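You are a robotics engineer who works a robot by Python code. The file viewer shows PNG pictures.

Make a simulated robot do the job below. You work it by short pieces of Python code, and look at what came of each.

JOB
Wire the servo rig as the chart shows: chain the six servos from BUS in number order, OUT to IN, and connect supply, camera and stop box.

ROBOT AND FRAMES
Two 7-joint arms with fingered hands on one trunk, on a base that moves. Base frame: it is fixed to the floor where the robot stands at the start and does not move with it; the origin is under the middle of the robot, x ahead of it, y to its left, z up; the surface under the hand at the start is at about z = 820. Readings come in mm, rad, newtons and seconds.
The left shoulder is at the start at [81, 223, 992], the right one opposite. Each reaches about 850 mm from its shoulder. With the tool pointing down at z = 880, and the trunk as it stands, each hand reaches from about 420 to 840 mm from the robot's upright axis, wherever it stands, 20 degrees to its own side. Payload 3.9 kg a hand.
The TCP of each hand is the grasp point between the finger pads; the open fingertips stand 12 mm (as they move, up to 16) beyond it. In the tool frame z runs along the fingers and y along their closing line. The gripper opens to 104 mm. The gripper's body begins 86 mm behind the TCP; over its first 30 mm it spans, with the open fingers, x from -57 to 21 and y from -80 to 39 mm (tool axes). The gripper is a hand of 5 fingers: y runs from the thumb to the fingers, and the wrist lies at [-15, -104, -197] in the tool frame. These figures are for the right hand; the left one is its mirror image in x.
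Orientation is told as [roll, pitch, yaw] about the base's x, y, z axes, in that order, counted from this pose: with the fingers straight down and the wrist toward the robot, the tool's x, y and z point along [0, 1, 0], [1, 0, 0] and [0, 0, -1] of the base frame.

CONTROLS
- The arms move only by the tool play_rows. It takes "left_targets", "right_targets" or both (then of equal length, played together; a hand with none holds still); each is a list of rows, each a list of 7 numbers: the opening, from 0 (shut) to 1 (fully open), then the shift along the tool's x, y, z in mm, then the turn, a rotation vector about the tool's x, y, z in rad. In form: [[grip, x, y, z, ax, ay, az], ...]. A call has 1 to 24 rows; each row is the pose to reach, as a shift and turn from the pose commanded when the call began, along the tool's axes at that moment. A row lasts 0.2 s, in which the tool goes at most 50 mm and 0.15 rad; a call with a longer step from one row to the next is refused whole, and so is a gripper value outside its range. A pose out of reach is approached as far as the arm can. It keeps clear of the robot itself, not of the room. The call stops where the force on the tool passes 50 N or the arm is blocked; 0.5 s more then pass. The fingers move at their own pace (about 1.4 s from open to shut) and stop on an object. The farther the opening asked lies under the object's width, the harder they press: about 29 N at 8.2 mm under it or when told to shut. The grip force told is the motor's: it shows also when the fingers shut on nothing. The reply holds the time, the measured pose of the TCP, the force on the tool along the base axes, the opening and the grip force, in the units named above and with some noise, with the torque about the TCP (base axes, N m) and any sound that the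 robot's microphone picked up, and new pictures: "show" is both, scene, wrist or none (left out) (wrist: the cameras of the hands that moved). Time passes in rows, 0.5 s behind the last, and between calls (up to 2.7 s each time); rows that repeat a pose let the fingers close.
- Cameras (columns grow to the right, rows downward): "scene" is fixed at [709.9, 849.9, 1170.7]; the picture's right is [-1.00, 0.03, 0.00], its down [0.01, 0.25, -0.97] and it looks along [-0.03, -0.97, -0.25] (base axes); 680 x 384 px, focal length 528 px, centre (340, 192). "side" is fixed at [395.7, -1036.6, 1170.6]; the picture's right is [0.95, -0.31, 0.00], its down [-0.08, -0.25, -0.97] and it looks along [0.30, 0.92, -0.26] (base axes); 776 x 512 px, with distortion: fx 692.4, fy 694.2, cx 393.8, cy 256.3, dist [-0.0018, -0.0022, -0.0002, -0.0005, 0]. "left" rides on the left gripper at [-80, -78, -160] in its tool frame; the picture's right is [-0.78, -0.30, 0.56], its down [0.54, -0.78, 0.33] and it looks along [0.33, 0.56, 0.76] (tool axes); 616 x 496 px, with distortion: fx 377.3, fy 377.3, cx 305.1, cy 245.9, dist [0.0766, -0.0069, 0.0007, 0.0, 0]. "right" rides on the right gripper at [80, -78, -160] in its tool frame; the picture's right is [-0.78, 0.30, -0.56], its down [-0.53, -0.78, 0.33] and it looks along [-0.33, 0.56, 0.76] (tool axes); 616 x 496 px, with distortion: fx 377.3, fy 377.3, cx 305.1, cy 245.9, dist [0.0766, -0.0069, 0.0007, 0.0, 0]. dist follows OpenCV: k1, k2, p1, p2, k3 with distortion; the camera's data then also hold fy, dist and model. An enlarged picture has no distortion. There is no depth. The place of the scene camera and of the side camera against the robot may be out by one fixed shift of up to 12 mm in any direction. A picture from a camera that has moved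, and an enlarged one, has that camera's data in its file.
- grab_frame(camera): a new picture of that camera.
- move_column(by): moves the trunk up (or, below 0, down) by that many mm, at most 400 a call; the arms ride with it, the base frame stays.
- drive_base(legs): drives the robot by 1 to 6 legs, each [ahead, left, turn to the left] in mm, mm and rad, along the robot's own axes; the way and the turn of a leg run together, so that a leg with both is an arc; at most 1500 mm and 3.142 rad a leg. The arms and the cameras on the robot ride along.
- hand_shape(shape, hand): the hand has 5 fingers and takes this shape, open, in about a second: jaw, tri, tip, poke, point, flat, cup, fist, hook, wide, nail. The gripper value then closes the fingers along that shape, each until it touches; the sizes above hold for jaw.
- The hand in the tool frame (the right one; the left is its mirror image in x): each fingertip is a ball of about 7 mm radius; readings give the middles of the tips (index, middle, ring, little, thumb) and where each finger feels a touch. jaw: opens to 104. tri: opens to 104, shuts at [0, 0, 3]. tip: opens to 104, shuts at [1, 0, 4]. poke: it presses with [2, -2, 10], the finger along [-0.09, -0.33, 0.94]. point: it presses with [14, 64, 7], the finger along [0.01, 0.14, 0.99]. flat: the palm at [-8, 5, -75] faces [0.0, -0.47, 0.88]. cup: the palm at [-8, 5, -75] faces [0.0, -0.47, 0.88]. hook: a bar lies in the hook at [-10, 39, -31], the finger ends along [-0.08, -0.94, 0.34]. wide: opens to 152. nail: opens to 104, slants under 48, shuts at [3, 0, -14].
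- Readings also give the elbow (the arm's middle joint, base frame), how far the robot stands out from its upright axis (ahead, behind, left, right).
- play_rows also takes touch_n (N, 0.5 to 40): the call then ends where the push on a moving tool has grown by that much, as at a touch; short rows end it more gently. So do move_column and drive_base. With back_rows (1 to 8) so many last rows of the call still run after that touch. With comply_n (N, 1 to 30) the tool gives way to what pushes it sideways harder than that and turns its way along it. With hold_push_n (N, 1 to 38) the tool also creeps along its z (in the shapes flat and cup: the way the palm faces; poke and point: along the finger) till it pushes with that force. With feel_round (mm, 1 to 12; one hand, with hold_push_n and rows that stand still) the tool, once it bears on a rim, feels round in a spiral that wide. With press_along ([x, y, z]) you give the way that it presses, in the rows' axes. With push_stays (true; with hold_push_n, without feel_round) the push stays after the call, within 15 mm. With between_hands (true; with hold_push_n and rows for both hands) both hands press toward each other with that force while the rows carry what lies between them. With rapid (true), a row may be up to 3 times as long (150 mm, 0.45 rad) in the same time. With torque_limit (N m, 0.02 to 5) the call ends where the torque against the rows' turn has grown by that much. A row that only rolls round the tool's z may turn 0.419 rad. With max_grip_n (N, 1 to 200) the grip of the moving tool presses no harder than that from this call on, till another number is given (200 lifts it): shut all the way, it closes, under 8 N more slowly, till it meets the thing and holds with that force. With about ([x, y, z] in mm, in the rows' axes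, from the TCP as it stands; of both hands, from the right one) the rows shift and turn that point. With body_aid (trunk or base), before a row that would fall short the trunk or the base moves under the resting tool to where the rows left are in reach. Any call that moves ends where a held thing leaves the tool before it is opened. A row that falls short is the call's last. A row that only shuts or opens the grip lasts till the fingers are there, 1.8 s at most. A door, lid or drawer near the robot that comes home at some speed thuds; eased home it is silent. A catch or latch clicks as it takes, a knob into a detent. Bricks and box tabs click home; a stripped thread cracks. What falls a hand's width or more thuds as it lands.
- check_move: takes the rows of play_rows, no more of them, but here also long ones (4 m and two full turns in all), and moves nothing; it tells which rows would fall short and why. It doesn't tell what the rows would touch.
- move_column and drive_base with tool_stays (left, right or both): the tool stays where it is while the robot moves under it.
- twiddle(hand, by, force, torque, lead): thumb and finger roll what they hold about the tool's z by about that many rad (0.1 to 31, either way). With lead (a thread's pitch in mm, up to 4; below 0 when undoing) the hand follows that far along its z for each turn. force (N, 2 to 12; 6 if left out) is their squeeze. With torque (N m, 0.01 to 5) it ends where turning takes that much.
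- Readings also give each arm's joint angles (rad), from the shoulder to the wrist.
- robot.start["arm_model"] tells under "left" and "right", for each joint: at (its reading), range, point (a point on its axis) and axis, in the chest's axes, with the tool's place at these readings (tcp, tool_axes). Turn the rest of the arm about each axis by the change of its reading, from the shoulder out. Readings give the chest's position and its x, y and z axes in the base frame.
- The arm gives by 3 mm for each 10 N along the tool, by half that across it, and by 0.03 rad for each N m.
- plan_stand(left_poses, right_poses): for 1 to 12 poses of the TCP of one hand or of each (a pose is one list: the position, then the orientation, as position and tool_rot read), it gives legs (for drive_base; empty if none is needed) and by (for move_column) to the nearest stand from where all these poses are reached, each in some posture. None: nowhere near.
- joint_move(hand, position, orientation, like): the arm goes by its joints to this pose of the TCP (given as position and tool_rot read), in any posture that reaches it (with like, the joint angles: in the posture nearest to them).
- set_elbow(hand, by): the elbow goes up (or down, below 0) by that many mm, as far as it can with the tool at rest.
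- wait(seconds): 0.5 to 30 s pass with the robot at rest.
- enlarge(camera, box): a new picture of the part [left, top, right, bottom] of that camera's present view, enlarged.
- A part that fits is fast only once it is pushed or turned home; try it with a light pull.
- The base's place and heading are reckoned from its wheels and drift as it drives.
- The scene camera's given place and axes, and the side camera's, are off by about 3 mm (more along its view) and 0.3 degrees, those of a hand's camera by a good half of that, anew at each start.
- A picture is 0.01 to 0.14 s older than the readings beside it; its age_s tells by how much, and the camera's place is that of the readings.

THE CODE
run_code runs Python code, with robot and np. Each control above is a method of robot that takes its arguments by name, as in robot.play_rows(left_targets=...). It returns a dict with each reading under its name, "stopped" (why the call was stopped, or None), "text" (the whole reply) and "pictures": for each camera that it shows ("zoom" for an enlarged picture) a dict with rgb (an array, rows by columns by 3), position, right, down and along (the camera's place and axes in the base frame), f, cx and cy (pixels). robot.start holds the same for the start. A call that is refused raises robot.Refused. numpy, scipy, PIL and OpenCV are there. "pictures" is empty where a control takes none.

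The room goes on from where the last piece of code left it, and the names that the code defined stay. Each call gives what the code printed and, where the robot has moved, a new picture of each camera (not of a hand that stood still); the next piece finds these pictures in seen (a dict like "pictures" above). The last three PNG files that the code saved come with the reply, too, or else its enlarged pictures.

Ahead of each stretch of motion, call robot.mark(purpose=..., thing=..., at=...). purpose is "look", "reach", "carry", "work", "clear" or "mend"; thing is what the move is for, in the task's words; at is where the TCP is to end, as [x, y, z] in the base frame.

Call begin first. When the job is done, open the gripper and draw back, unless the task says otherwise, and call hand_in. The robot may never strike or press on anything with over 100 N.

Request:
begin()

```text
The code runs in /workdir/runs/start0.
t: 0.0
left_position: [592.3, 122.0, 1074.8]
left_tool_rot: [0.0, 0.002, 0.003]
left_force: [-0.2, 0.0, 0.1]
left_ft_torque: [0.0, 0.03, 0.01]
left_gripper_width: 103.8
left_grip_force: 0.1
left_shape: jaw
left_fingertips: [[-6.1, 57.6, 2.7], [11.4, 59.3, 3.8], [28.0, 60.3, -0.2], [43.5, 57.3, -18.9], [-0.3, -58.6, 1.8]]
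left_joint angles: [2.032, 0.398, -0.925, 1.445, 1.08, -1.943, 0.822]
left_elbow: [381.0, 334.2, 1068.4]
right_position: [445.9, -320.9, 1049.8]
right_tool_rot: [0.0, 0.002, 0.0]
right_force: [-0.5, -0.2, -1.0]
right_ft_torque: [0.02, 0.01, 0.01]
right_gripper_width: 103.7
right_grip_force: 0.1
right_shape: jaw
right_fingertips: [[6.2, 57.5, 3.4], [-10.9, 57.9, 4.2], [-28.0, 58.5, 0.1], [-43.2, 56.6, -19.3], [1.0, -59.8, 2.3]]
right_joint angles: [1.888, 1.084, -0.668, 1.974, -1.679, 2.012, -2.398]
right_elbow: [243.5, -507.4, 1019.4]
trunk travel left (down, up): [-125.0, 266.0]
robot x, y, heading: [-1.3, 0.1, 0.003]
stands out: [668.0, 439.0, 414.0, 587.0]
chest position: [45.3, -0.3, 1001.8]
chest axes: [[0.9679, 0.0003, -0.2513], [0.0, 1.0, 0.0011], [0.2513, -0.001, 0.9679]]
at 0 s; pictures: scene, right, left, side
```

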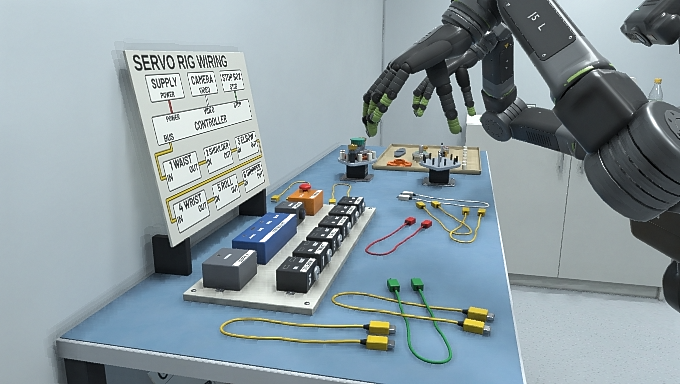

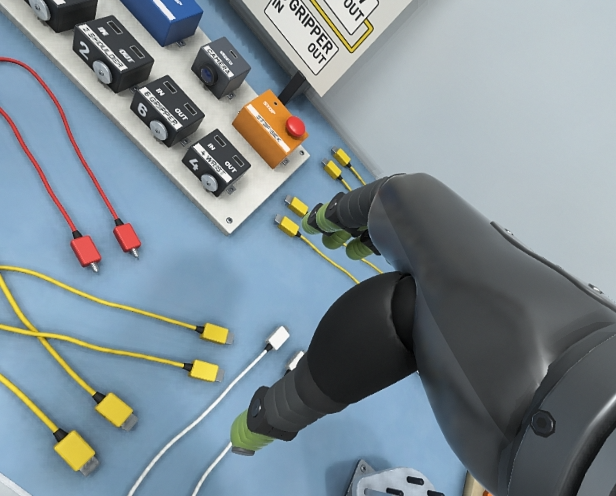

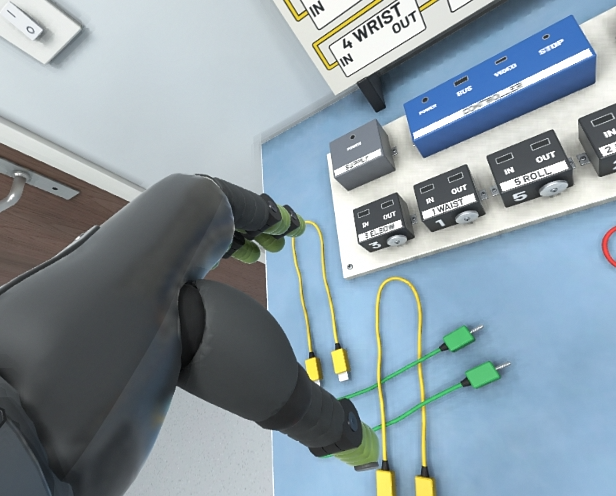

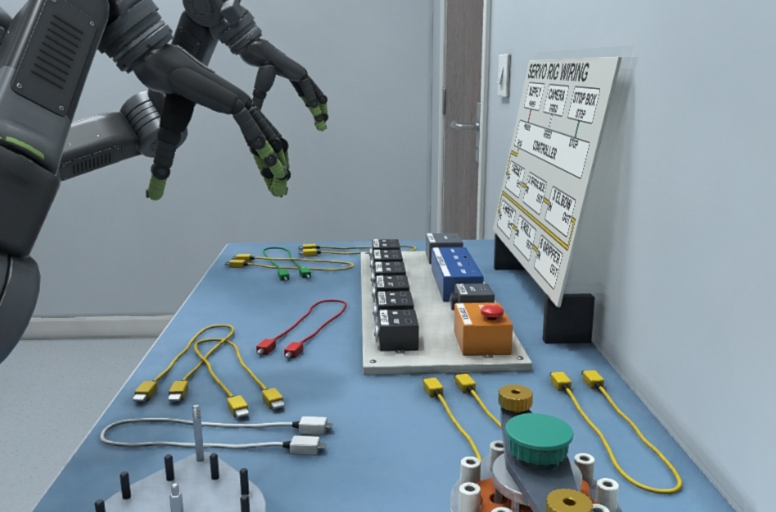

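```python
import numpy as np, cv2, os, json
from PIL import Image
print(robot.start.keys())
for k,v in robot.start['pictures'].items():
    print(k,{a:(b if a!='rgb' else b.shape) for a,b in v.items()})
print(robot.start['arm_model'])
r=robot.enlarge(camera='scene',box=[110,40,290,260])
print(r['text'])
print(r['pictures']['zoom']['rgb'].shape)
r=robot.enlarge(camera='scene',box=[170,170,400,330])
r=robot.enlarge(camera='side',box=[480,50,640,320])
```

```text
dict_keys(['stopped', 'text', 't', 'left_position', 'left_tool_rot', 'left_force', 'left_ft_torque', 'left_gripper_width', 'left_grip_force', 'left_shape', 'left_fingertips', 'left_joint angles', 'left_elbow', 'right_position', 'right_tool_rot', 'right_force', 'right_ft_torque', 'right_gripper_width', 'right_grip_force', 'right_shape', 'right_fingertips', 'right_joint angles', 'right_elbow', 'trunk travel left (down, up)', 'robot x, y, heading', 'stands out', 'chest position', 'chest axes', 'pictures', 'arm_model'])
scene {'position': array([ 709.9,  849.9, 1170.7]), 'right': array([-0.9996,  0.0277,  0.    ]), 'down': array([ 0.007 ,  0.2508, -0.968 ]), 'along': array([-0.0268, -0.9676, -0.2509]), 'f': 527.5, 'cx': 340.0, 'cy': 192.0, 'age_s': 0.027, 'rgb': (384, 680, 3)}
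right {'position': array([ 367.9, -241.2, 1212.4]), 'right': array([ 0.2951, -0.7777,  0.5551]), 'down': array([-0.7779, -0.5329, -0.333 ]), 'along': array([ 0.5547, -0.3335, -0.7623]), 'f': 377.3, 'cx': 305.1, 'cy': 245.9, 'fy': 377.3, 'dist': array([ 0.0766, -0.0069,  0.0007,  0.    ,  0.    ]), 'model': 'radial', 'age_s': 0.041, 'rgb': (496, 616, 3)}
left {'position': array([ 512.2,   43.6, 1233.9]), 'right': array([-0.2965, -0.7761, -0.5567]), 'down': array([-0.7776,  0.5345, -0.331 ]), 'along': array([ 0.5544,  0.3347, -0.762 ]), 'f': 377.3, 'cx': 305.1, 'cy': 245.9, 'fy': 377.3, 'dist': array([ 0.0766, -0.0069,  0.0007,  0.    ,  0.    ]), 'model': 'radial', 'age_s': 0.03, 'rgb': (496, 616, 3)}
side {'position': array([  395.7, -1036.6,  1170.6]), 'right': array([ 0.9504, -0.3111,  0.    ]), 'down': array([-0.0811, -0.2479, -0.9654]), 'along': array([ 0.3004,  0.9175, -0.2608]), 'f': 692.4, 'cx': 393.8, 'cy': 256.3, 'fy': 694.2, 'dist': array([-0.0018, -0.0022, -0.0002, -0.0005,  0.    ]), 'model': 'radial', 'age_s': 0.019, 'rgb': (512, 776, 3)}
{'left': {'at': [2.03174, 0.39741, -0.9245, 1.44566, 1.08001, -1.9422, 0.82257], 'range': [[-1.15192, 2.96706], [-0.40143, 2.56563], [-2.56563, 2.56563], [0.03491, 2.51327], [-2.86234, 2.86234], [-2.00713, 2.00713], [-3.00197, 3.00197]], 'point': [[37.4, 154.6, 0.0], [37.4, 224.1, -0.1], [118.4, 262.2, 40.4], [307.7, 336.3, 148.4], [334.7, 279.8, 224.9], [357.3, 139.7, 373.7], [400.4, 139.7, 339.6]], 'axis': [[-0.0003, -1.0, 0.001], [-0.4471, 0.001, 0.8945], [-0.8249, -0.3872, -0.4119], [0.5653, -0.556, -0.6093], [-0.1098, 0.6814, -0.7236], [-0.4547, -0.6818, -0.5731], [-0.7838, 0.0007, 0.621]], 'slides': [False, False, False, False, False, False, False], 'tcp': [508.1, 124.5, 209.2], 'tool_axes': [[-0.0007, 1.0, -0.002], [0.9677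, 0.0012, 0.2522], [0.2522, -0.0018, -0.9677]]}, 'right': {'at': [1.88757, 1.08437, -0.66829, 1.97327, -1.67953, 2.01219, -2.39773], 'range': [[-1.15192, 2.96706], [-0.40143, 2.56563], [-2.56563, 2.56563], [0.03491, 2.51327], [-2.86234, 2.86234], [-2.00713, 2.00713], [-3.00197, 3.00197]], 'point': [[37.3, -152.5, 0.3], [37.3, -222.0, 0.4], [80.8, -308.9, 14.9], [188.0, -505.8, 67.1], [205.9, -460.4, 153.0], [222.0, -334.3, 314.6], [265.1, -334.3, 280.5]], 'axis': [[-0.0003, -1.0, 0.001], [0.314, -0.0011, -0.9494], [0.4435, -0.884, 0.1477], [-0.8534, -0.3662, 0.3708], [0.0782, 0.6135, 0.7858], [-0.4197, 0.7353, -0.5322], [0.7842, -0.0015, -0.6205]], 'slides': [False, False, False, False, False, False, False], 'tcp': [372.9, -319.6, 150.2], 'tool_axes': [[0.0007, 1.0, -0.0016], [0.9675, -0.0002, 0.2529], [0.2529, -0.0017, -0.9675]]}}
1.75 times; it has an f, cx and cy of its own
(384, 680, 3)
at 0 s; pictures: 002_zoom.png, 003_zoom.png, 004_zoom.png
```

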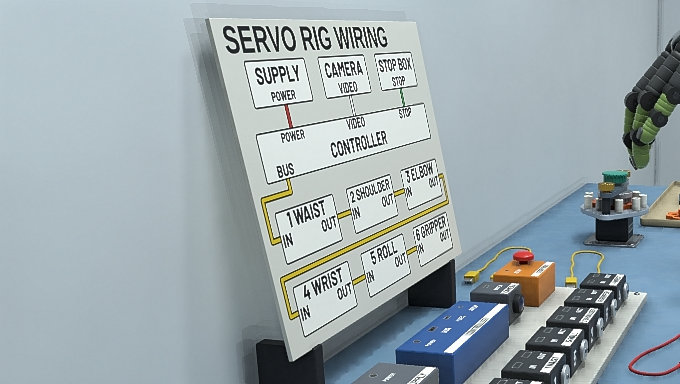

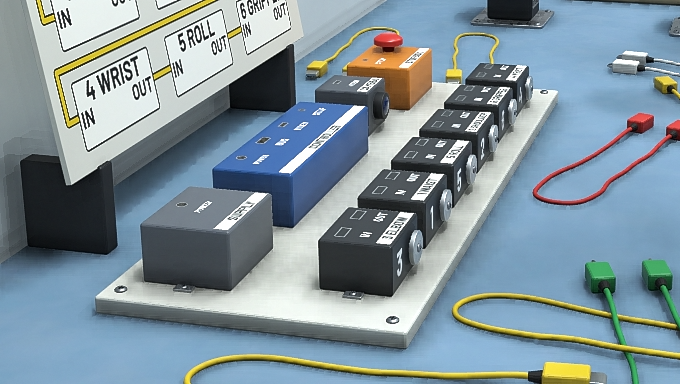

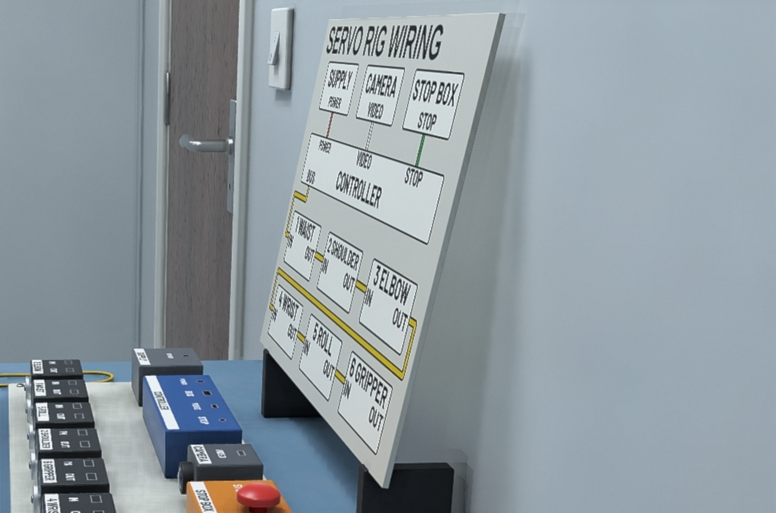

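```python
Z={}
def zoom(cam,box,name=None):
    r=robot.enlarge(camera=cam,box=list(box))
    p=r['pictures']['zoom']
    if name: Z[name]=p
    return p
p=zoom('left',[320,110,500,260],'L_a')
p=zoom('left',[390,0,616,180],'L_b')
p=zoom('right',[60,0,320,210],'R_a')
print({a:(b if a!='rgb' else b.shape) for a,b in p.items()})
```

```text
{'position': array([ 367.9, -241.2, 1212.4]), 'right': array([ 0.2951, -0.7777,  0.5551]), 'down': array([-0.7779, -0.5329, -0.333 ]), 'along': array([ 0.5547, -0.3335, -0.7623]), 'f': 919.1, 'cx': 579.6, 'cy': 584.0, 'age_s': 0.041, 'rgb': (500, 616, 3)}
at 0 s; pictures: 005_zoom.png, 006_zoom.png, 007_zoom.png
```

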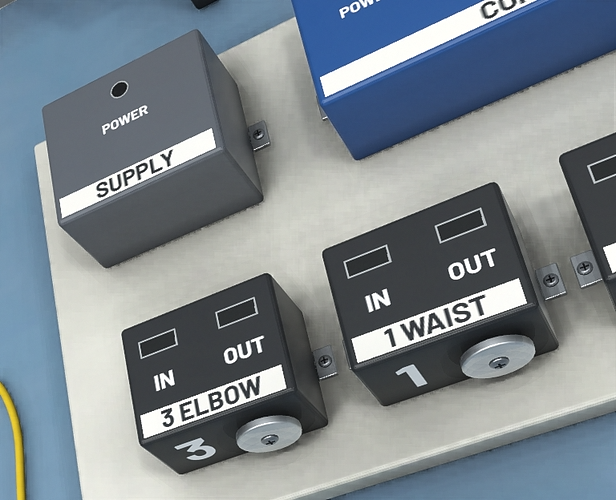

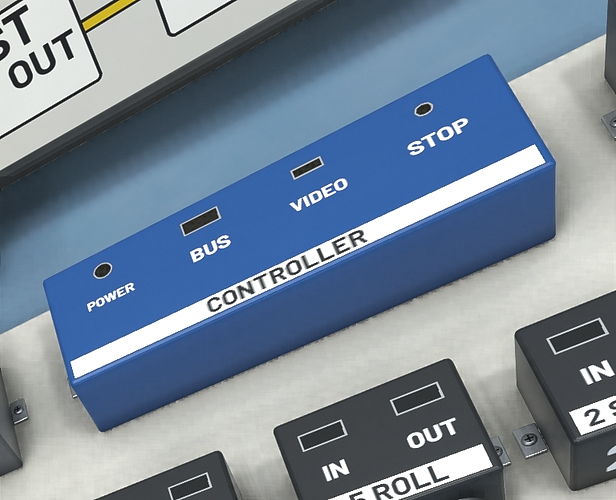

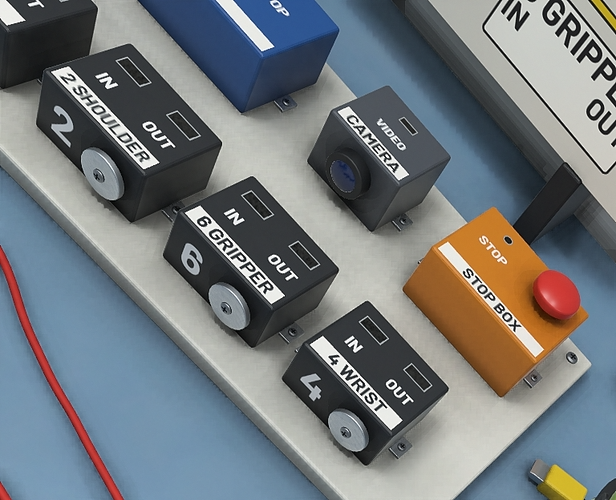

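```python
p=zoom('left',[280,300,520,496],'L_c')
p=zoom('right',[30,200,260,490],'R_b')
p=zoom('right',[230,130,390,380],'R_c')
```

```text
at 0 s; pictures: 008_zoom.png, 009_zoom.png, 010_zoom.png
```

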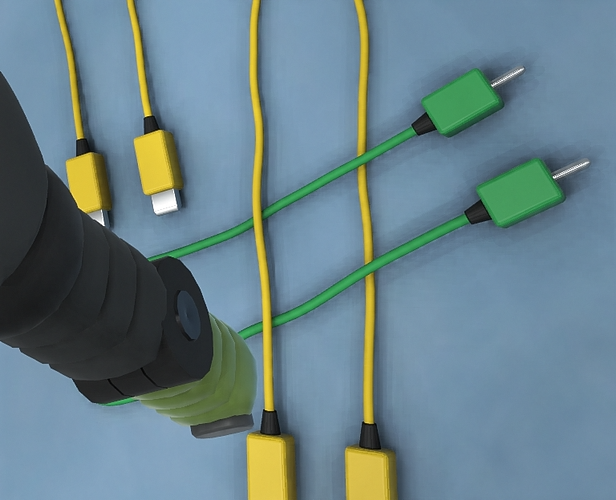

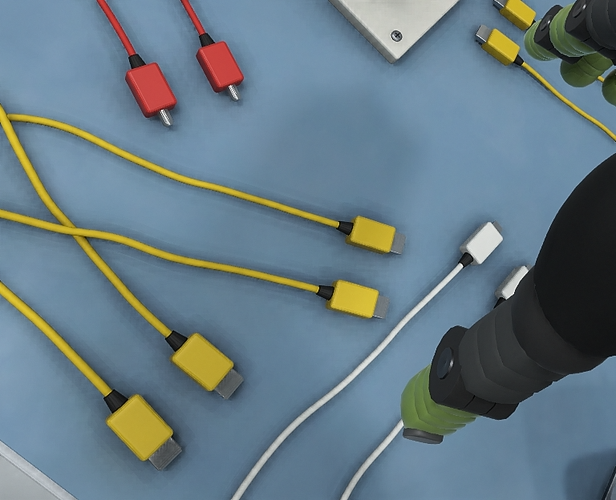

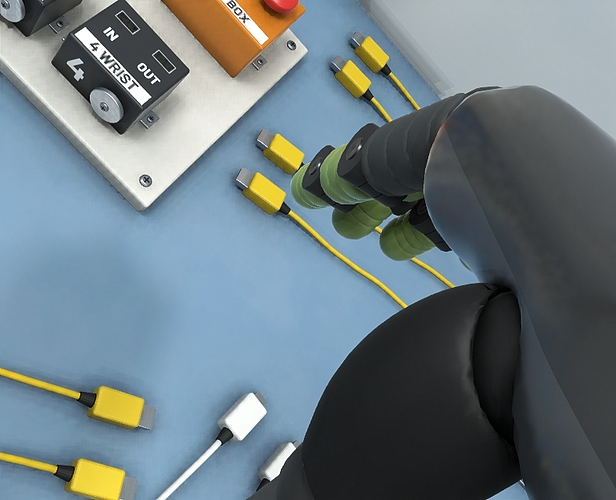

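```python
import time
from scipy.spatial.transform import Rotation as Rot
from scipy.optimize import least_squares
np.set_printoptions(precision=2,suppress=True,linewidth=160)
def ray(p,u,v):
    u=float(u);v=float(v)
    if 'dist' in p and p.get('dist') is not None:
        K=np.array([[p['f'],0,p['cx']],[0,p.get('fy',p['f']),p['cy']],[0,0,1]])
        x,y=cv2.undistortPoints(np.array([[[u,v]]]),K,np.array(p['dist'],float))[0,0]
    else:
        x=(u-p['cx'])/p['f'];y=(v-p['cy'])/p.get('fy',p['f'])
    d=np.array(p['along'])+x*np.array(p['right'])+y*np.array(p['down'])
    return np.array(p['position'],float),d/np.linalg.norm(d)
def proj(p,X):
    X=np.atleast_2d(np.array(X,float))-np.array(p['position'])
    z=X@np.array(p['along']);x=X@np.array(p['right'])/z;y=X@np.array(p['down'])/z
    if 'dist' in p and p.get('dist') is not None:
        k1,k2,p1,p2,k3=p['dist'];r2=x*x+y*y;c=1+k1*r2+k2*r2*r2+k3*r2**3
        x,y=x*c+2*p1*x*y+p2*(r2+2*x*x),y*c+p1*(r2+2*y*y)+2*p2*x*y
    return np.squeeze(np.stack([p['cx']+p['f']*x,p['cy']+p.get('fy',p['f'])*y],-1))
def onz(p,u,v,z):
    o,d=ray(p,u,v);return o+d*(z-o[2])/d[2]
def tri(obs):
    A=np.zeros((3,3));b=np.zeros(3);rs=[]
    for p,u,v in obs:
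        o,d=ray(p,u,v);M=np.eye(3)-np.outer(d,d);A+=M;b+=M@o;rs.append((o,M))
    X=np.linalg.solve(A,b)
    return X,[round(float(np.linalg.norm(M@(X-o))),2) for o,M in rs]
SZ={'left':(616,496),'right':(616,496),'scene':(680,384),'side':(776,512)}
t0=time.time()
for b in ([0,0,102,82],[100,100,200,180],[300,200,403,283]):
    p=zoom('left',b);print(p['f'],p['cx'],p['cy'],p['rgb'].shape,time.time()-t0)
```

```text
2376.6 1831.5 1481.8 (500, 616, 3) 0.8695981502532959
2386.0 1269.0 908.2 (500, 616, 3) 1.4945075511932373
2268.3 30.4 276.6 (500, 616, 3) 2.262489080429077
at 0 s; pictures: 011_zoom.png, 012_zoom.png, 013_zoom.png
```

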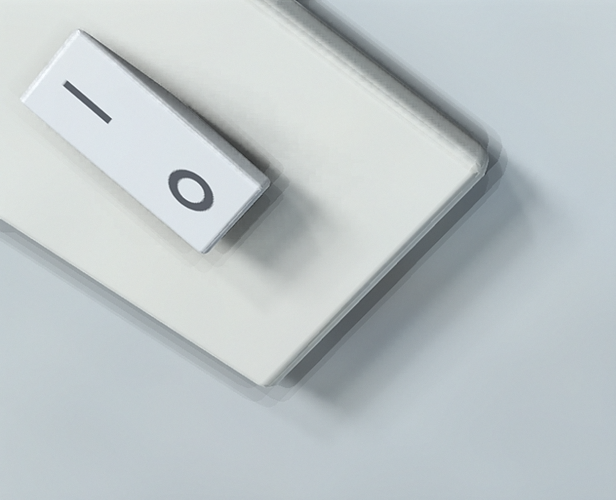

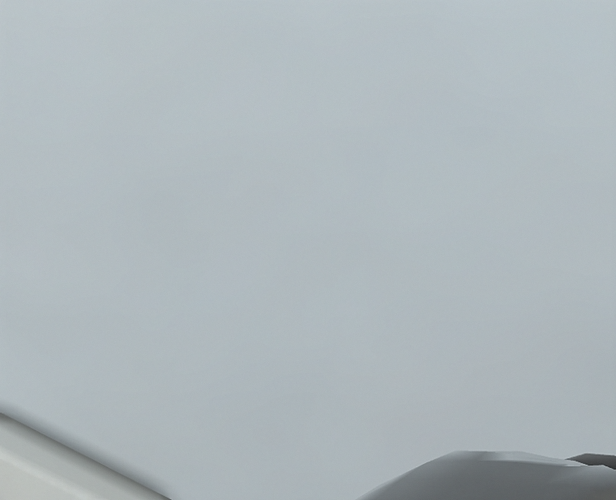

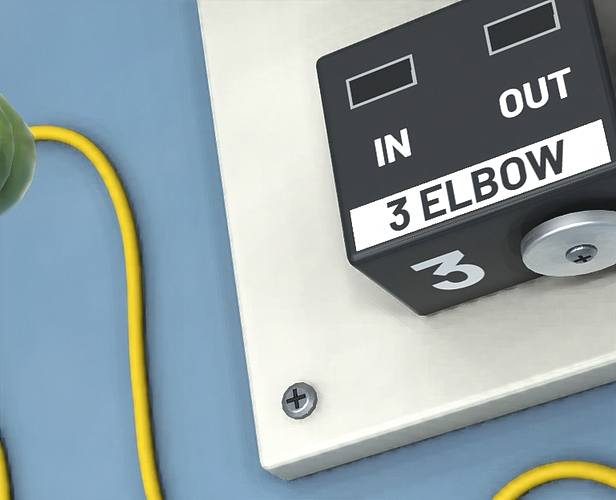

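```python
def tiles(cam,reg=None,k=5.0):
    W,H=SZ[cam]
    if reg is None: reg=[0,0,W,H]
    w,h=W/k,H/k
    nx=max(1,int(np.ceil((reg[2]-reg[0]-w)/(w*0.9)))+1);ny=max(1,int(np.ceil((reg[3]-reg[1]-h)/(h*0.9)))+1)
    xs=np.linspace(reg[0],max(reg[0],reg[2]-w),nx);ys=np.linspace(reg[1],max(reg[1],reg[3]-h),ny)
    out=[]
    for y in ys:
        for x in xs:
            out.append(zoom(cam,[int(x),int(y),int(min(W,x+w)),int(min(H,y+h))]))
    return out
def sample(tl,P):
    sh=P.shape[:2];X=P.reshape(-1,3)
    img=np.zeros(sh+(3,),np.float32);ws=np.zeros(sh,np.float32)
    for p in tl:
        uv=proj(p,X).reshape(sh+(2,)).astype(np.float32)
        front=(((X-p['position'])@p['along'])>0).reshape(sh)
        h,w=p['rgb'].shape[:2]
        wt=np.clip(np.minimum(np.minimum(uv[...,0],w-1-uv[...,0]),np.minimum(uv[...,1],h-1-uv[...,1])),0,30)*front
        if wt.max()<=0: continue
        img+=cv2.remap(p['rgb'],uv[...,0],uv[...,1],cv2.INTER_LINEAR).astype(np.float32)*wt[...,None];ws+=wt
    return (img/np.maximum(ws,1e-6)[...,None]).astype(np.uint8)
def ortho(tl,x0,x1,y0,y1,z,res=1.0,grid=50,name=None):
    # picture up = +x, picture left = +y
    ys=np.arange(y1,y0,-res);xs=np.arange(x1,x0,-res)
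    Y,X=np.meshgrid(ys,xs);P=np.stack([X,Y,np.full_like(X,z,dtype=float)],-1)
    im=sample(tl,P).copy()
    if grid:
        ov=im.copy()
        for x in np.arange(np.ceil(x0/grid)*grid,x1,grid):
            r=int(round((x1-x)/res));cv2.line(ov,(0,r),(im.shape[1],r),(255,0,255),1)
        for y in np.arange(np.ceil(y0/grid)*grid,y1,grid):
            c=int(round((y1-y)/res));cv2.line(ov,(c,0),(c,im.shape[0]),(255,0,255),1)
        im=cv2.addWeighted(ov,0.3,im,0.7,0)
        for x in np.arange(np.ceil(x0/grid)*grid,x1,grid):
            r=int(round((x1-x)/res));cv2.putText(im,'%d'%x,(2,r-2),0,0.4,(255,255,0),1)
        for y in np.arange(np.ceil(y0/grid)*grid,y1,grid):
            c=int(round((y1-y)/res));cv2.putText(im,'%d'%y,(c+2,12),0,0.4,(255,255,0),1)
    if name: Image.fromarray(im).save(name)
    return im
T0={}
T0['left']=tiles('left',[240,0,616,496])
T0['right']=tiles('right',[0,0,440,496])
T0['scene']=tiles('scene',[150,150,540,384],6)
T0['side']=tiles('side',[80,220,700,512],6)
print({k:len(v) for k,v in T0.items()},time.time()-t0)
ortho(T0['left'],350,950,-150,500,820,0.6,name='oL.png')
ortho(T0['right'],330,950,-600,100,820,0.6,name='oR.png')
ortho(T0['side'],300,950,-600,500,820,0.8,name='oS.png');
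```

```text
{'left': 24, 'right': 24, 'scene': 16, 'side': 24} 96.0924608707428
at 0 s; pictures: oL.png, oR.png, oS.png
```

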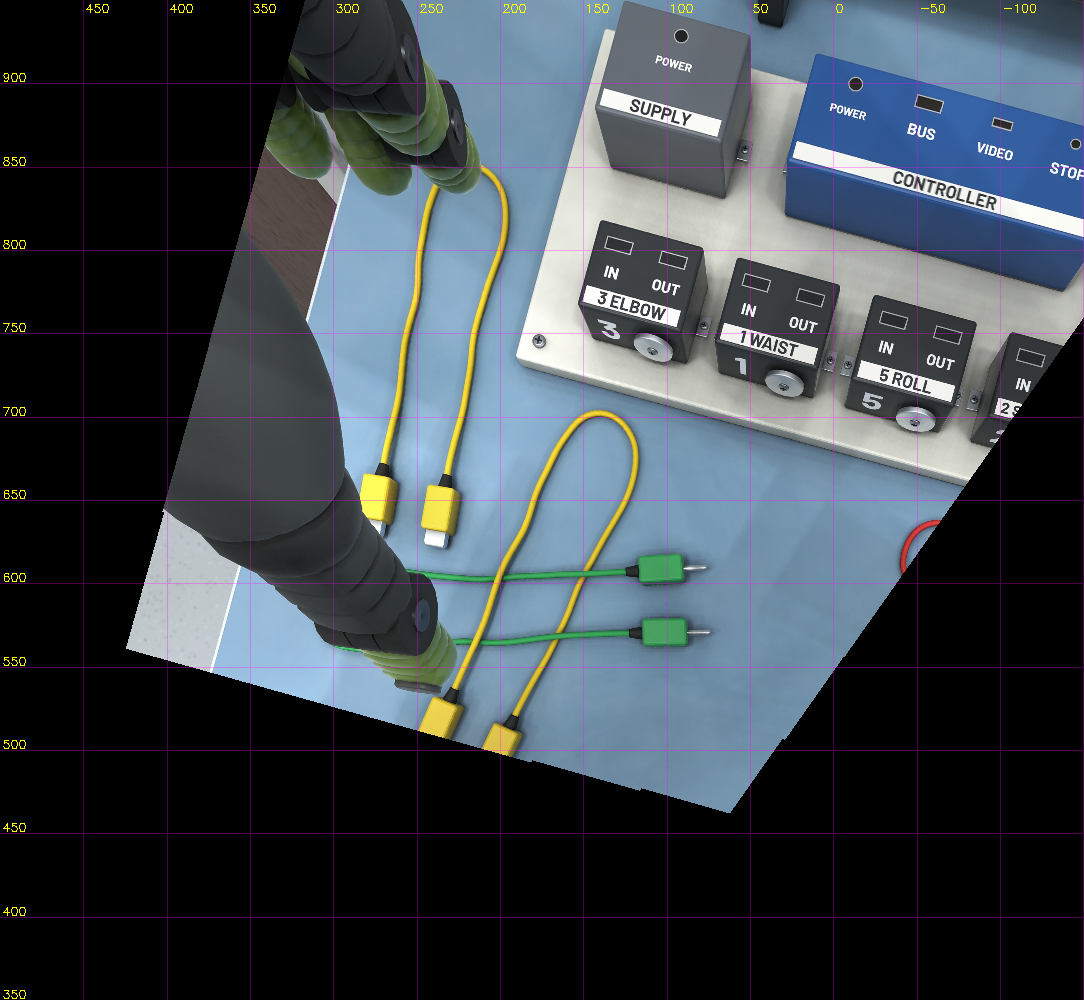

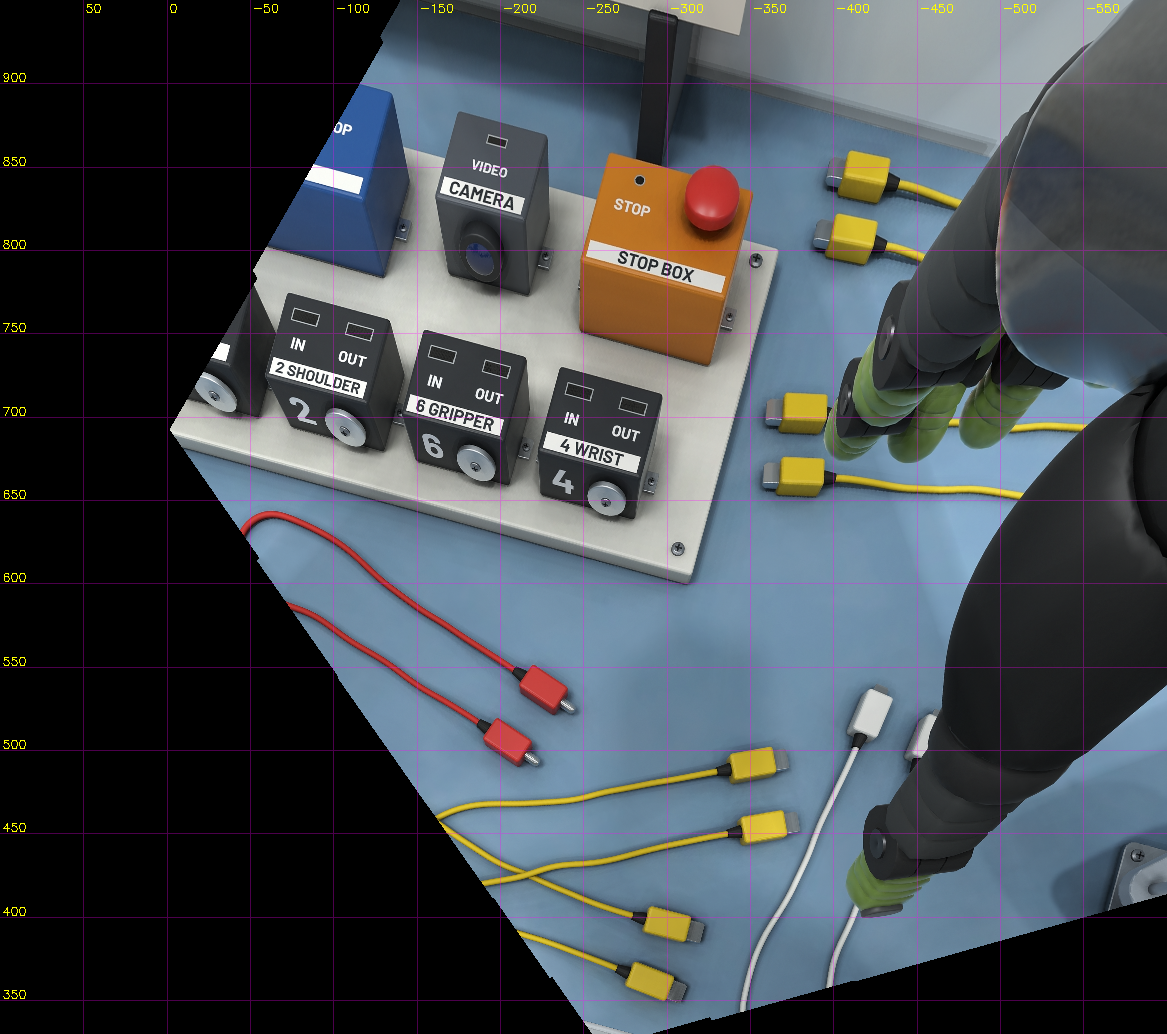

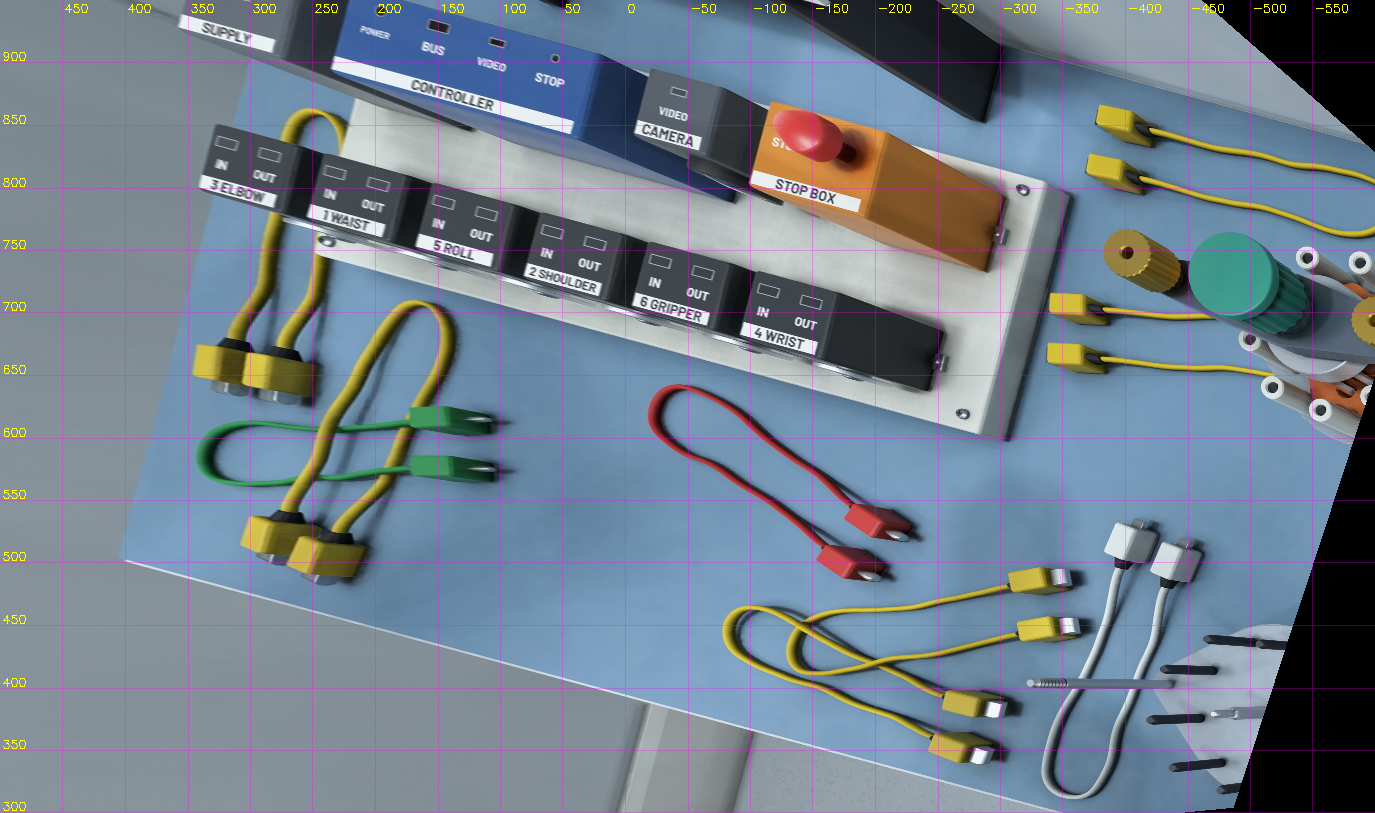

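```python
ortho(T0['scene'],300,950,-600,500,820,0.8,name='oC.png');
a=ortho(T0['left'],640,900,-180,170,865,0.3,grid=20,name='a.png')
b=ortho(T0['right'],600,860,-350,0,865,0.3,grid=20,name='b.png')
```

```text
at 0 s; pictures: oC.png, a.png, b.png
```

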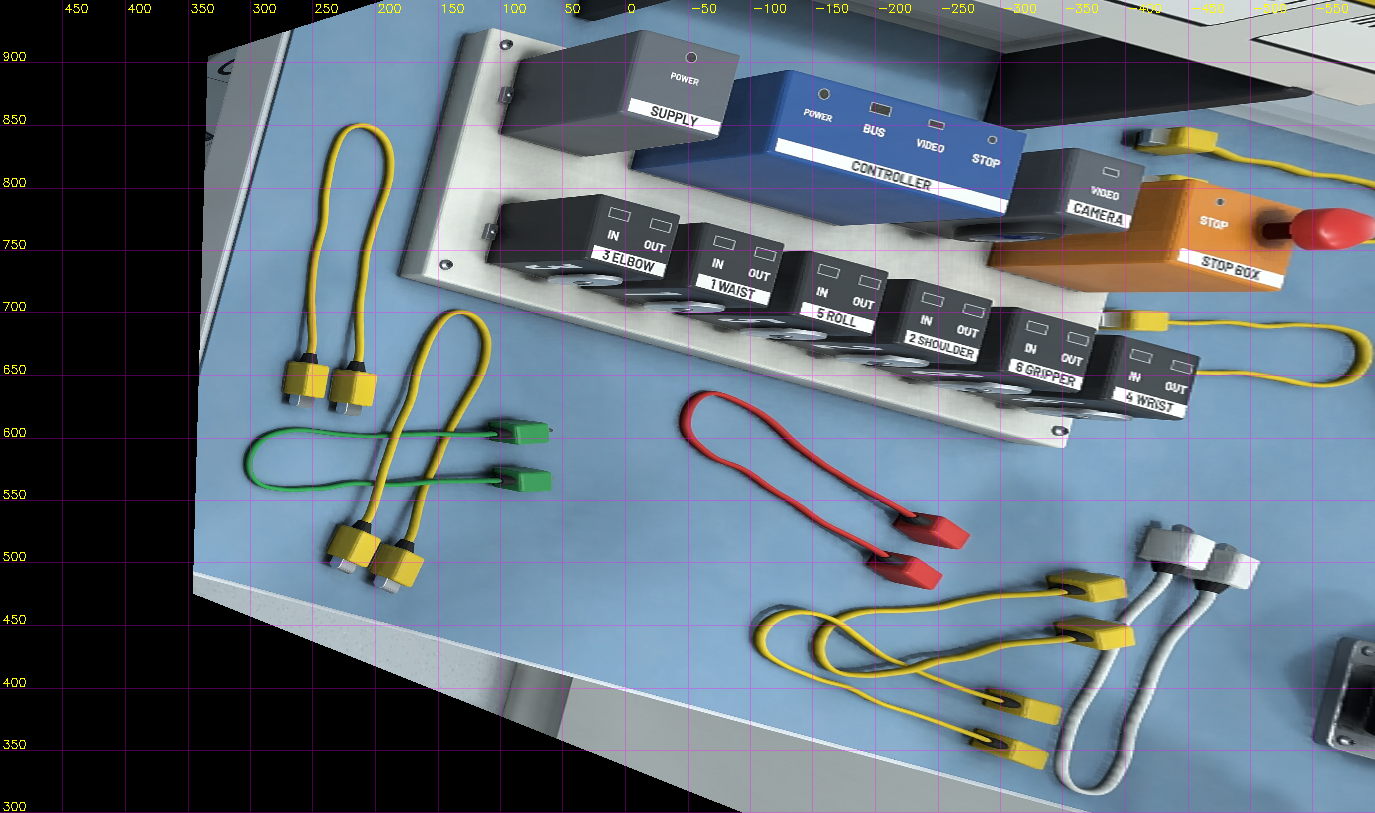

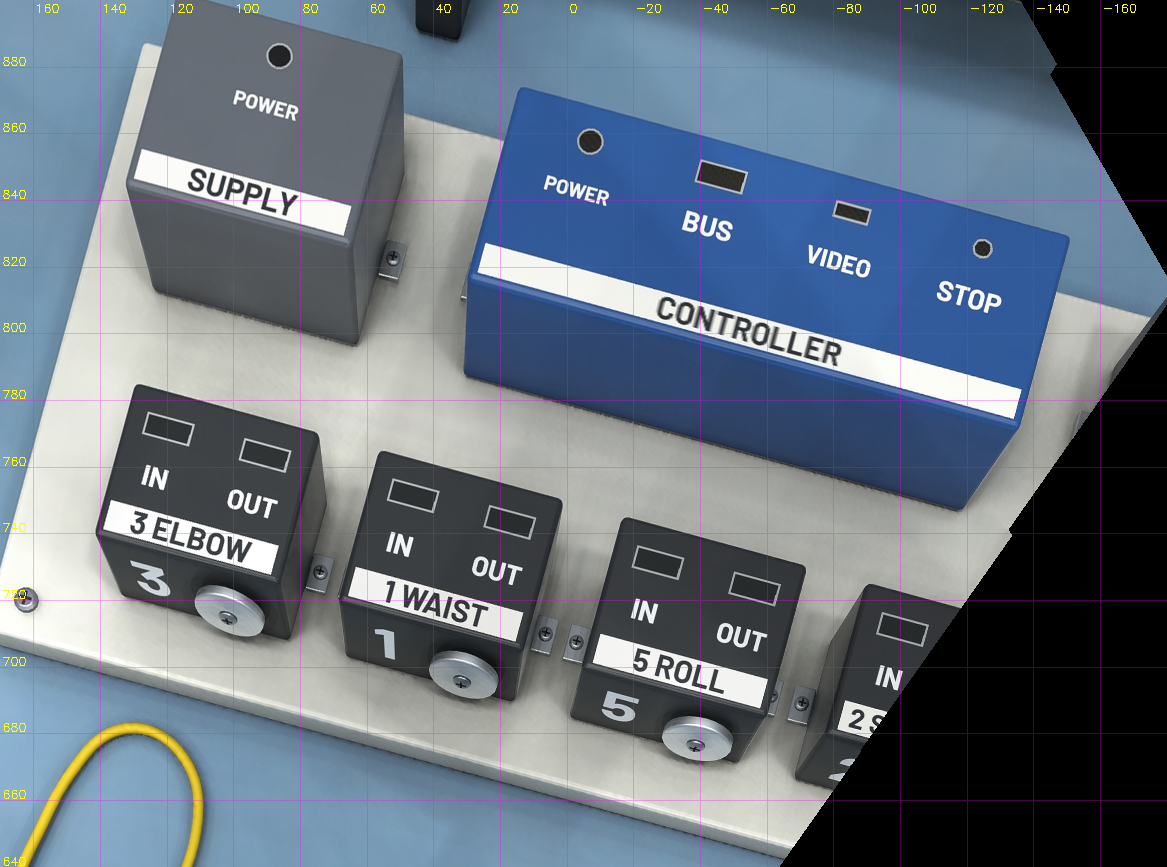

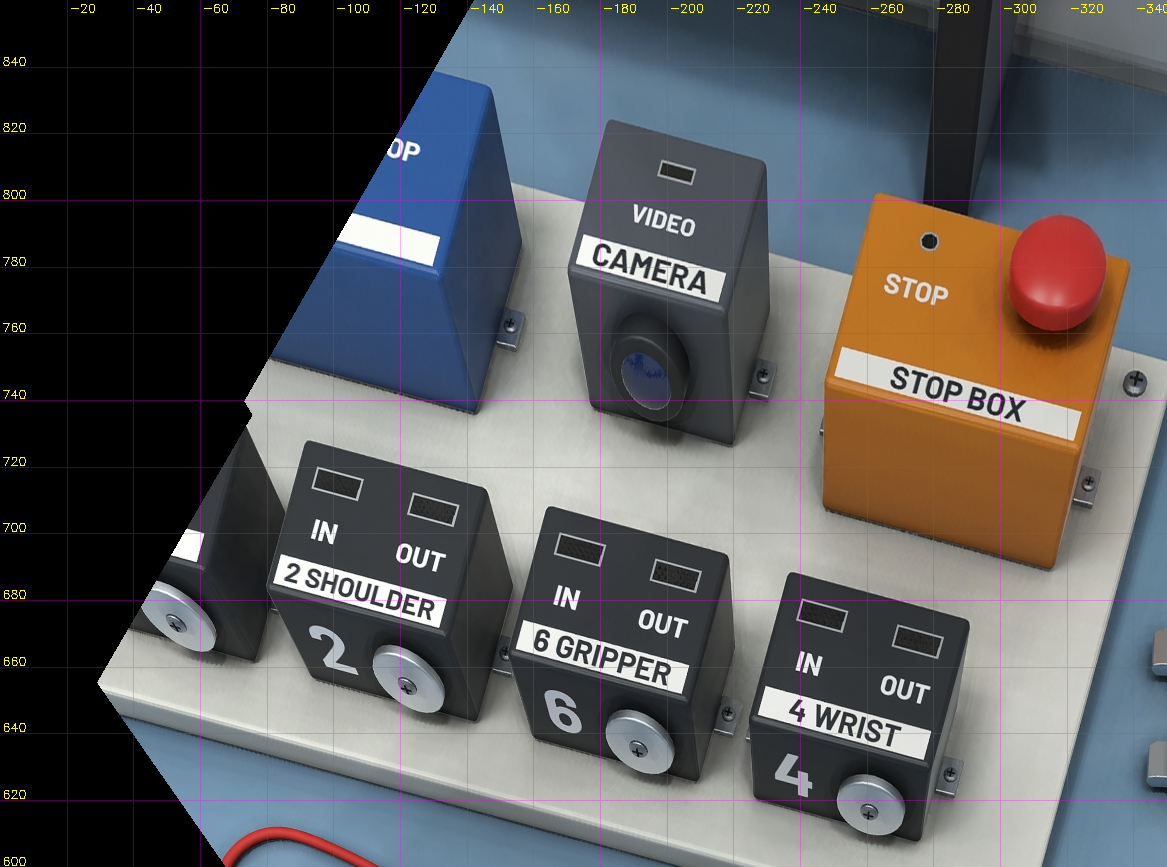

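```python
ortho(T0['scene'],640,920,-340,170,865,0.4,grid=20,name='a.png')
ortho(T0['side'],640,920,-340,170,865,0.4,grid=20,name='b.png');
```

```text
at 0 s; pictures: a.png, b.png
```

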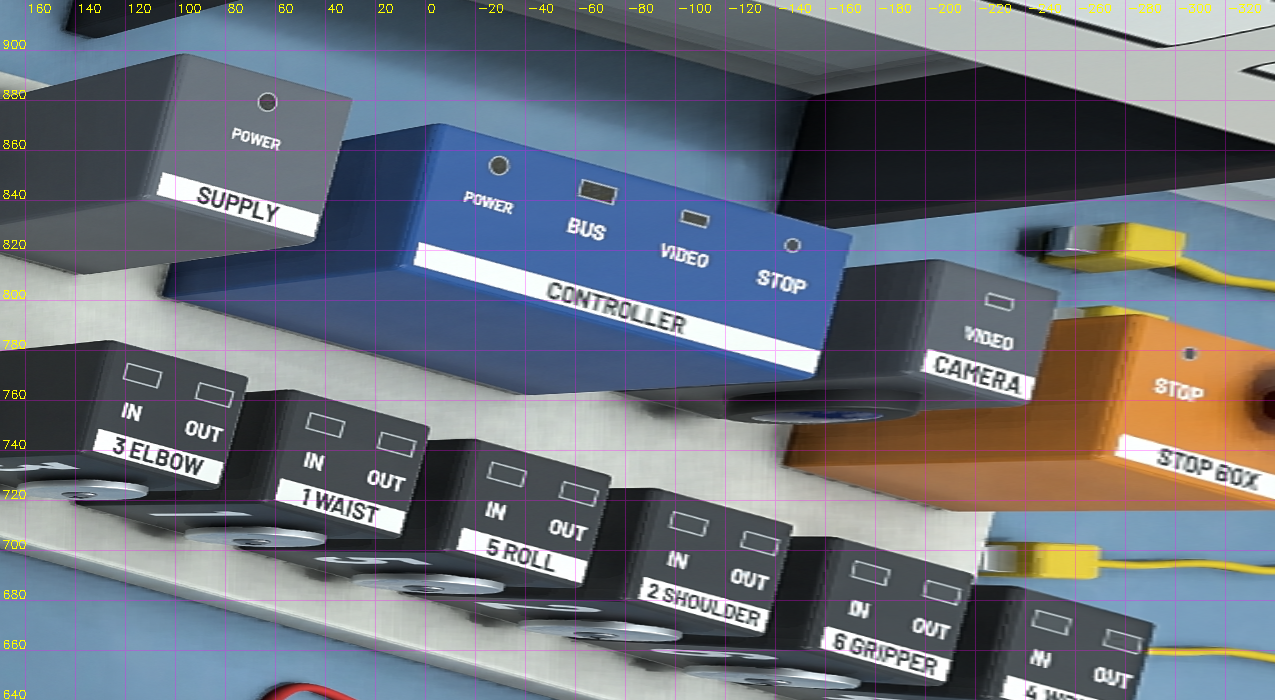

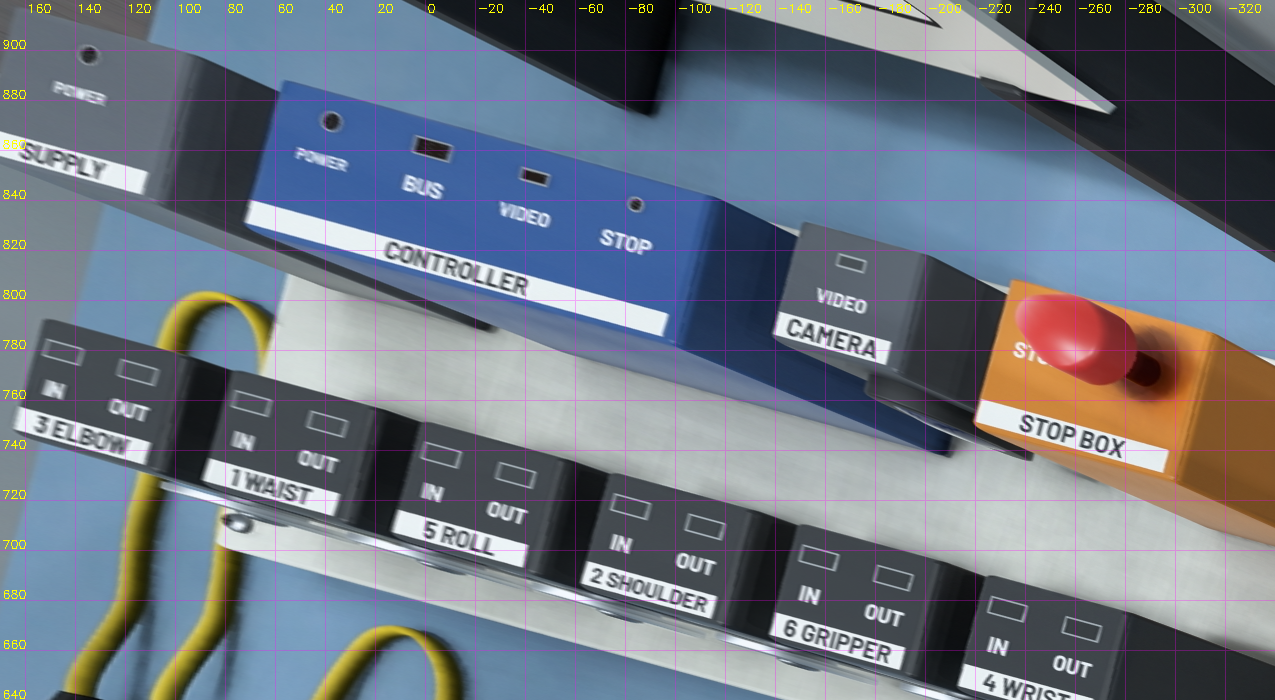

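```python
CAM0={k:robot.start['pictures'][k] for k in ['left','right','scene','side']}
def o2w(x1,y1,res,z,c,r): return np.array([x1-r*res,y1-c*res,z])
obs=[]
def add(cam,fr,d):
    for k,(c,r) in d.items():
        P=o2w(*fr,c,r);v=P-CAM0[cam]['position'];obs.append((cam,k,v/np.linalg.norm(v)))
add('left',(900,170,.3,865),dict(SUP=(279.5,55.5),POW=(590,141.5),BUS=(721.5,176.5),VID=(852,213),STP=(982.5,248.5),I3=(168.5,429),O3=(265,455),I1=(413,495.5),O1=(509.5,522),I5=(658,562.5),O5=(754.5,589),I2=(902.5,629.5),sFL=(26,599)))
add('right',(860,0,.3,865),dict(CAM=(676.5,171.5),SBX=(929.5,241.5),I2=(337.5,483.5),O2=(433,509.5),I6=(580,549.5),O6=(675.5,575.5),I4=(822,615),O4=(917.5,641),sBR=(1135,380)))
add('scene',(920,170,.4,865),dict(SUP=(267.5,102),POW=(499,165.5),BUS=(597.5,191.5),VID=(695,218.5),STP=(792.5,245),CAM=(999,301.5),SBX=(1189.5,353.5),I3=(142,375.5),O3=(214.5,394.5),I1=(325,425),O1=(397,444),I5=(506.5,474),O5=(578.5,493.5),I2=(688.5,523.5),O2=(760.5,543),I6=(870.5,573),O6=(941.5,592),I4=(1051.5,622),O4=(1123,641.5)))
add('side',(920,170,.4,865),dict(SUP=(89,55),POW=(331,121.5),BUS=(432,148.5),VID=(534.5,176.5),STP=(635.5,204.5),CAM=(851,263),I3=(62.5,351.5),O3=(137.5,372),I1=(251,403.5),O1=(327,424),I5=(441,455),O5=(516,475),I2=(630,506),O2=(705,526.5),I6=(818.5,557.5),O6=(893,578),I4=(1007,609),O4=(1081.5,629),sFL=(238,522)))
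add('scene',(950,500,.8,820),dict(sFL=(446.5,264.5),sFR=(1061,431),redA=(682,422),yA=(462,312),yB=(362,126)))
add('side',(950,500,.8,820),dict(sFR=(961,413),sBR=(1021,189)))
add('right',(950,100,.6,820),dict(sFR=(677.5,548.5)))
obs=[o for o in obs if o[1] not in('redA','yA','yB')]
names=sorted({o[1] for o in obs});cams=['left','right','scene','side']
def unpack(v):
    C={c:(v[6*i:6*i+3],v[6*i+3:6*i+6]) for i,c in enumerate(cams)};sh=v[24:27]
    P={n:v[27+3*i:30+3*i] for i,n in enumerate(names)};return C,sh,P
def res(v):
    C,sh,P=unpack(v);r=[]
    for cam,k,d in obs:
        t,w=C[cam];o=CAM0[cam]['position']+t+(sh if cam in('scene','side') else 0)
        dd=Rot.from_rotvec(w).apply(d);e=P[k]-o
        r+=list(np.cross(dd,e)/0.15)
    for c in cams:
        s=1.0 if c in('left','right') else 1.8
        r+=list(C[c][0]/(1.0*s))+list(C[c][1]/(np.radians(0.11)*s))
    r+=list(sh/5)
    sv=[n for n in names if n[0] in 'IO' and n[1].isdigit()]
    zm=np.mean([P[n][2] for n in sv]);r+=[(P[n][2]-zm)/0.05 for n in sv]
    return np.array(r)
v0=np.concatenate([np.zeros(27)]+[np.array([750,-50,865.]) for n in names])
s=least_squares(res,v0);C,sh,P0=unpack(s.x)
print('cost',s.cost,'shift',sh)
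for c in cams:print(c,C[c][0],np.degrees(C[c][1]))
for n in names:print(n,P0[n])
d=P0['I3']-P0['O4'];print(np.linalg.norm(d),np.degrees(np.arctan2(-d[0],d[1])))
```

```text
cost 21.961623158620156 shift [ 4.86  3.62 -2.46]
left [ 2.45 -0.09 -1.44] [-0.14 -0.06  0.08]
right [-2.65 -0.05  1.54] [-0.04 -0.03  0.02]
scene [-0.17 -0.37  1.09] [-0.08  0.17 -0.05]
side [ 0.8   0.84 -1.41] [-0.12  0.18  0.06]
BUS [843.28 -45.16 871.51]
CAM [ 800.36 -203.6   871.38]
I1 [752.92  45.45 865.57]
I2 [ 713.49 -100.92  865.55]
I3 [772.75 118.42 865.54]
I4 [ 674.   -246.76  865.55]
I5 [733.23 -27.73 865.55]
I6 [ 693.7  -173.9   865.56]
O1 [745.22  16.59 865.55]
O2 [ 705.71 -129.69  865.55]
O3 [765.05  89.62 865.55]
O4 [ 666.24 -275.55  865.55]
O5 [725.47 -56.63 865.55]
O6 [ 685.95 -202.62  865.55]
POW [853.51  -6.53 871.43]
SBX [ 779.83 -278.51  871.35]
STP [ 822.39 -122.02  871.47]
SUP [878.28  84.71 871.54]
VID [832.82 -83.67 871.43]
sBR [ 781.42 -350.57  832.06]
sFL [740.58 171.38 832.25]
sFR [ 611.55 -304.99  832.43]
408.11604190545836 -15.12928539607971
at 0 s; pictures: none, as the robot has not moved
```

```python
p=zoom('scene',[345,300,425,360],'S_a')
p=zoom('scene',[440,290,520,345],'S_b')
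p=zoom('side',[190,370,340,465],'D_a')
```

```text
at 0 s; pictures: 102_zoom.png, 103_zoom.png, 104_zoom.png
```

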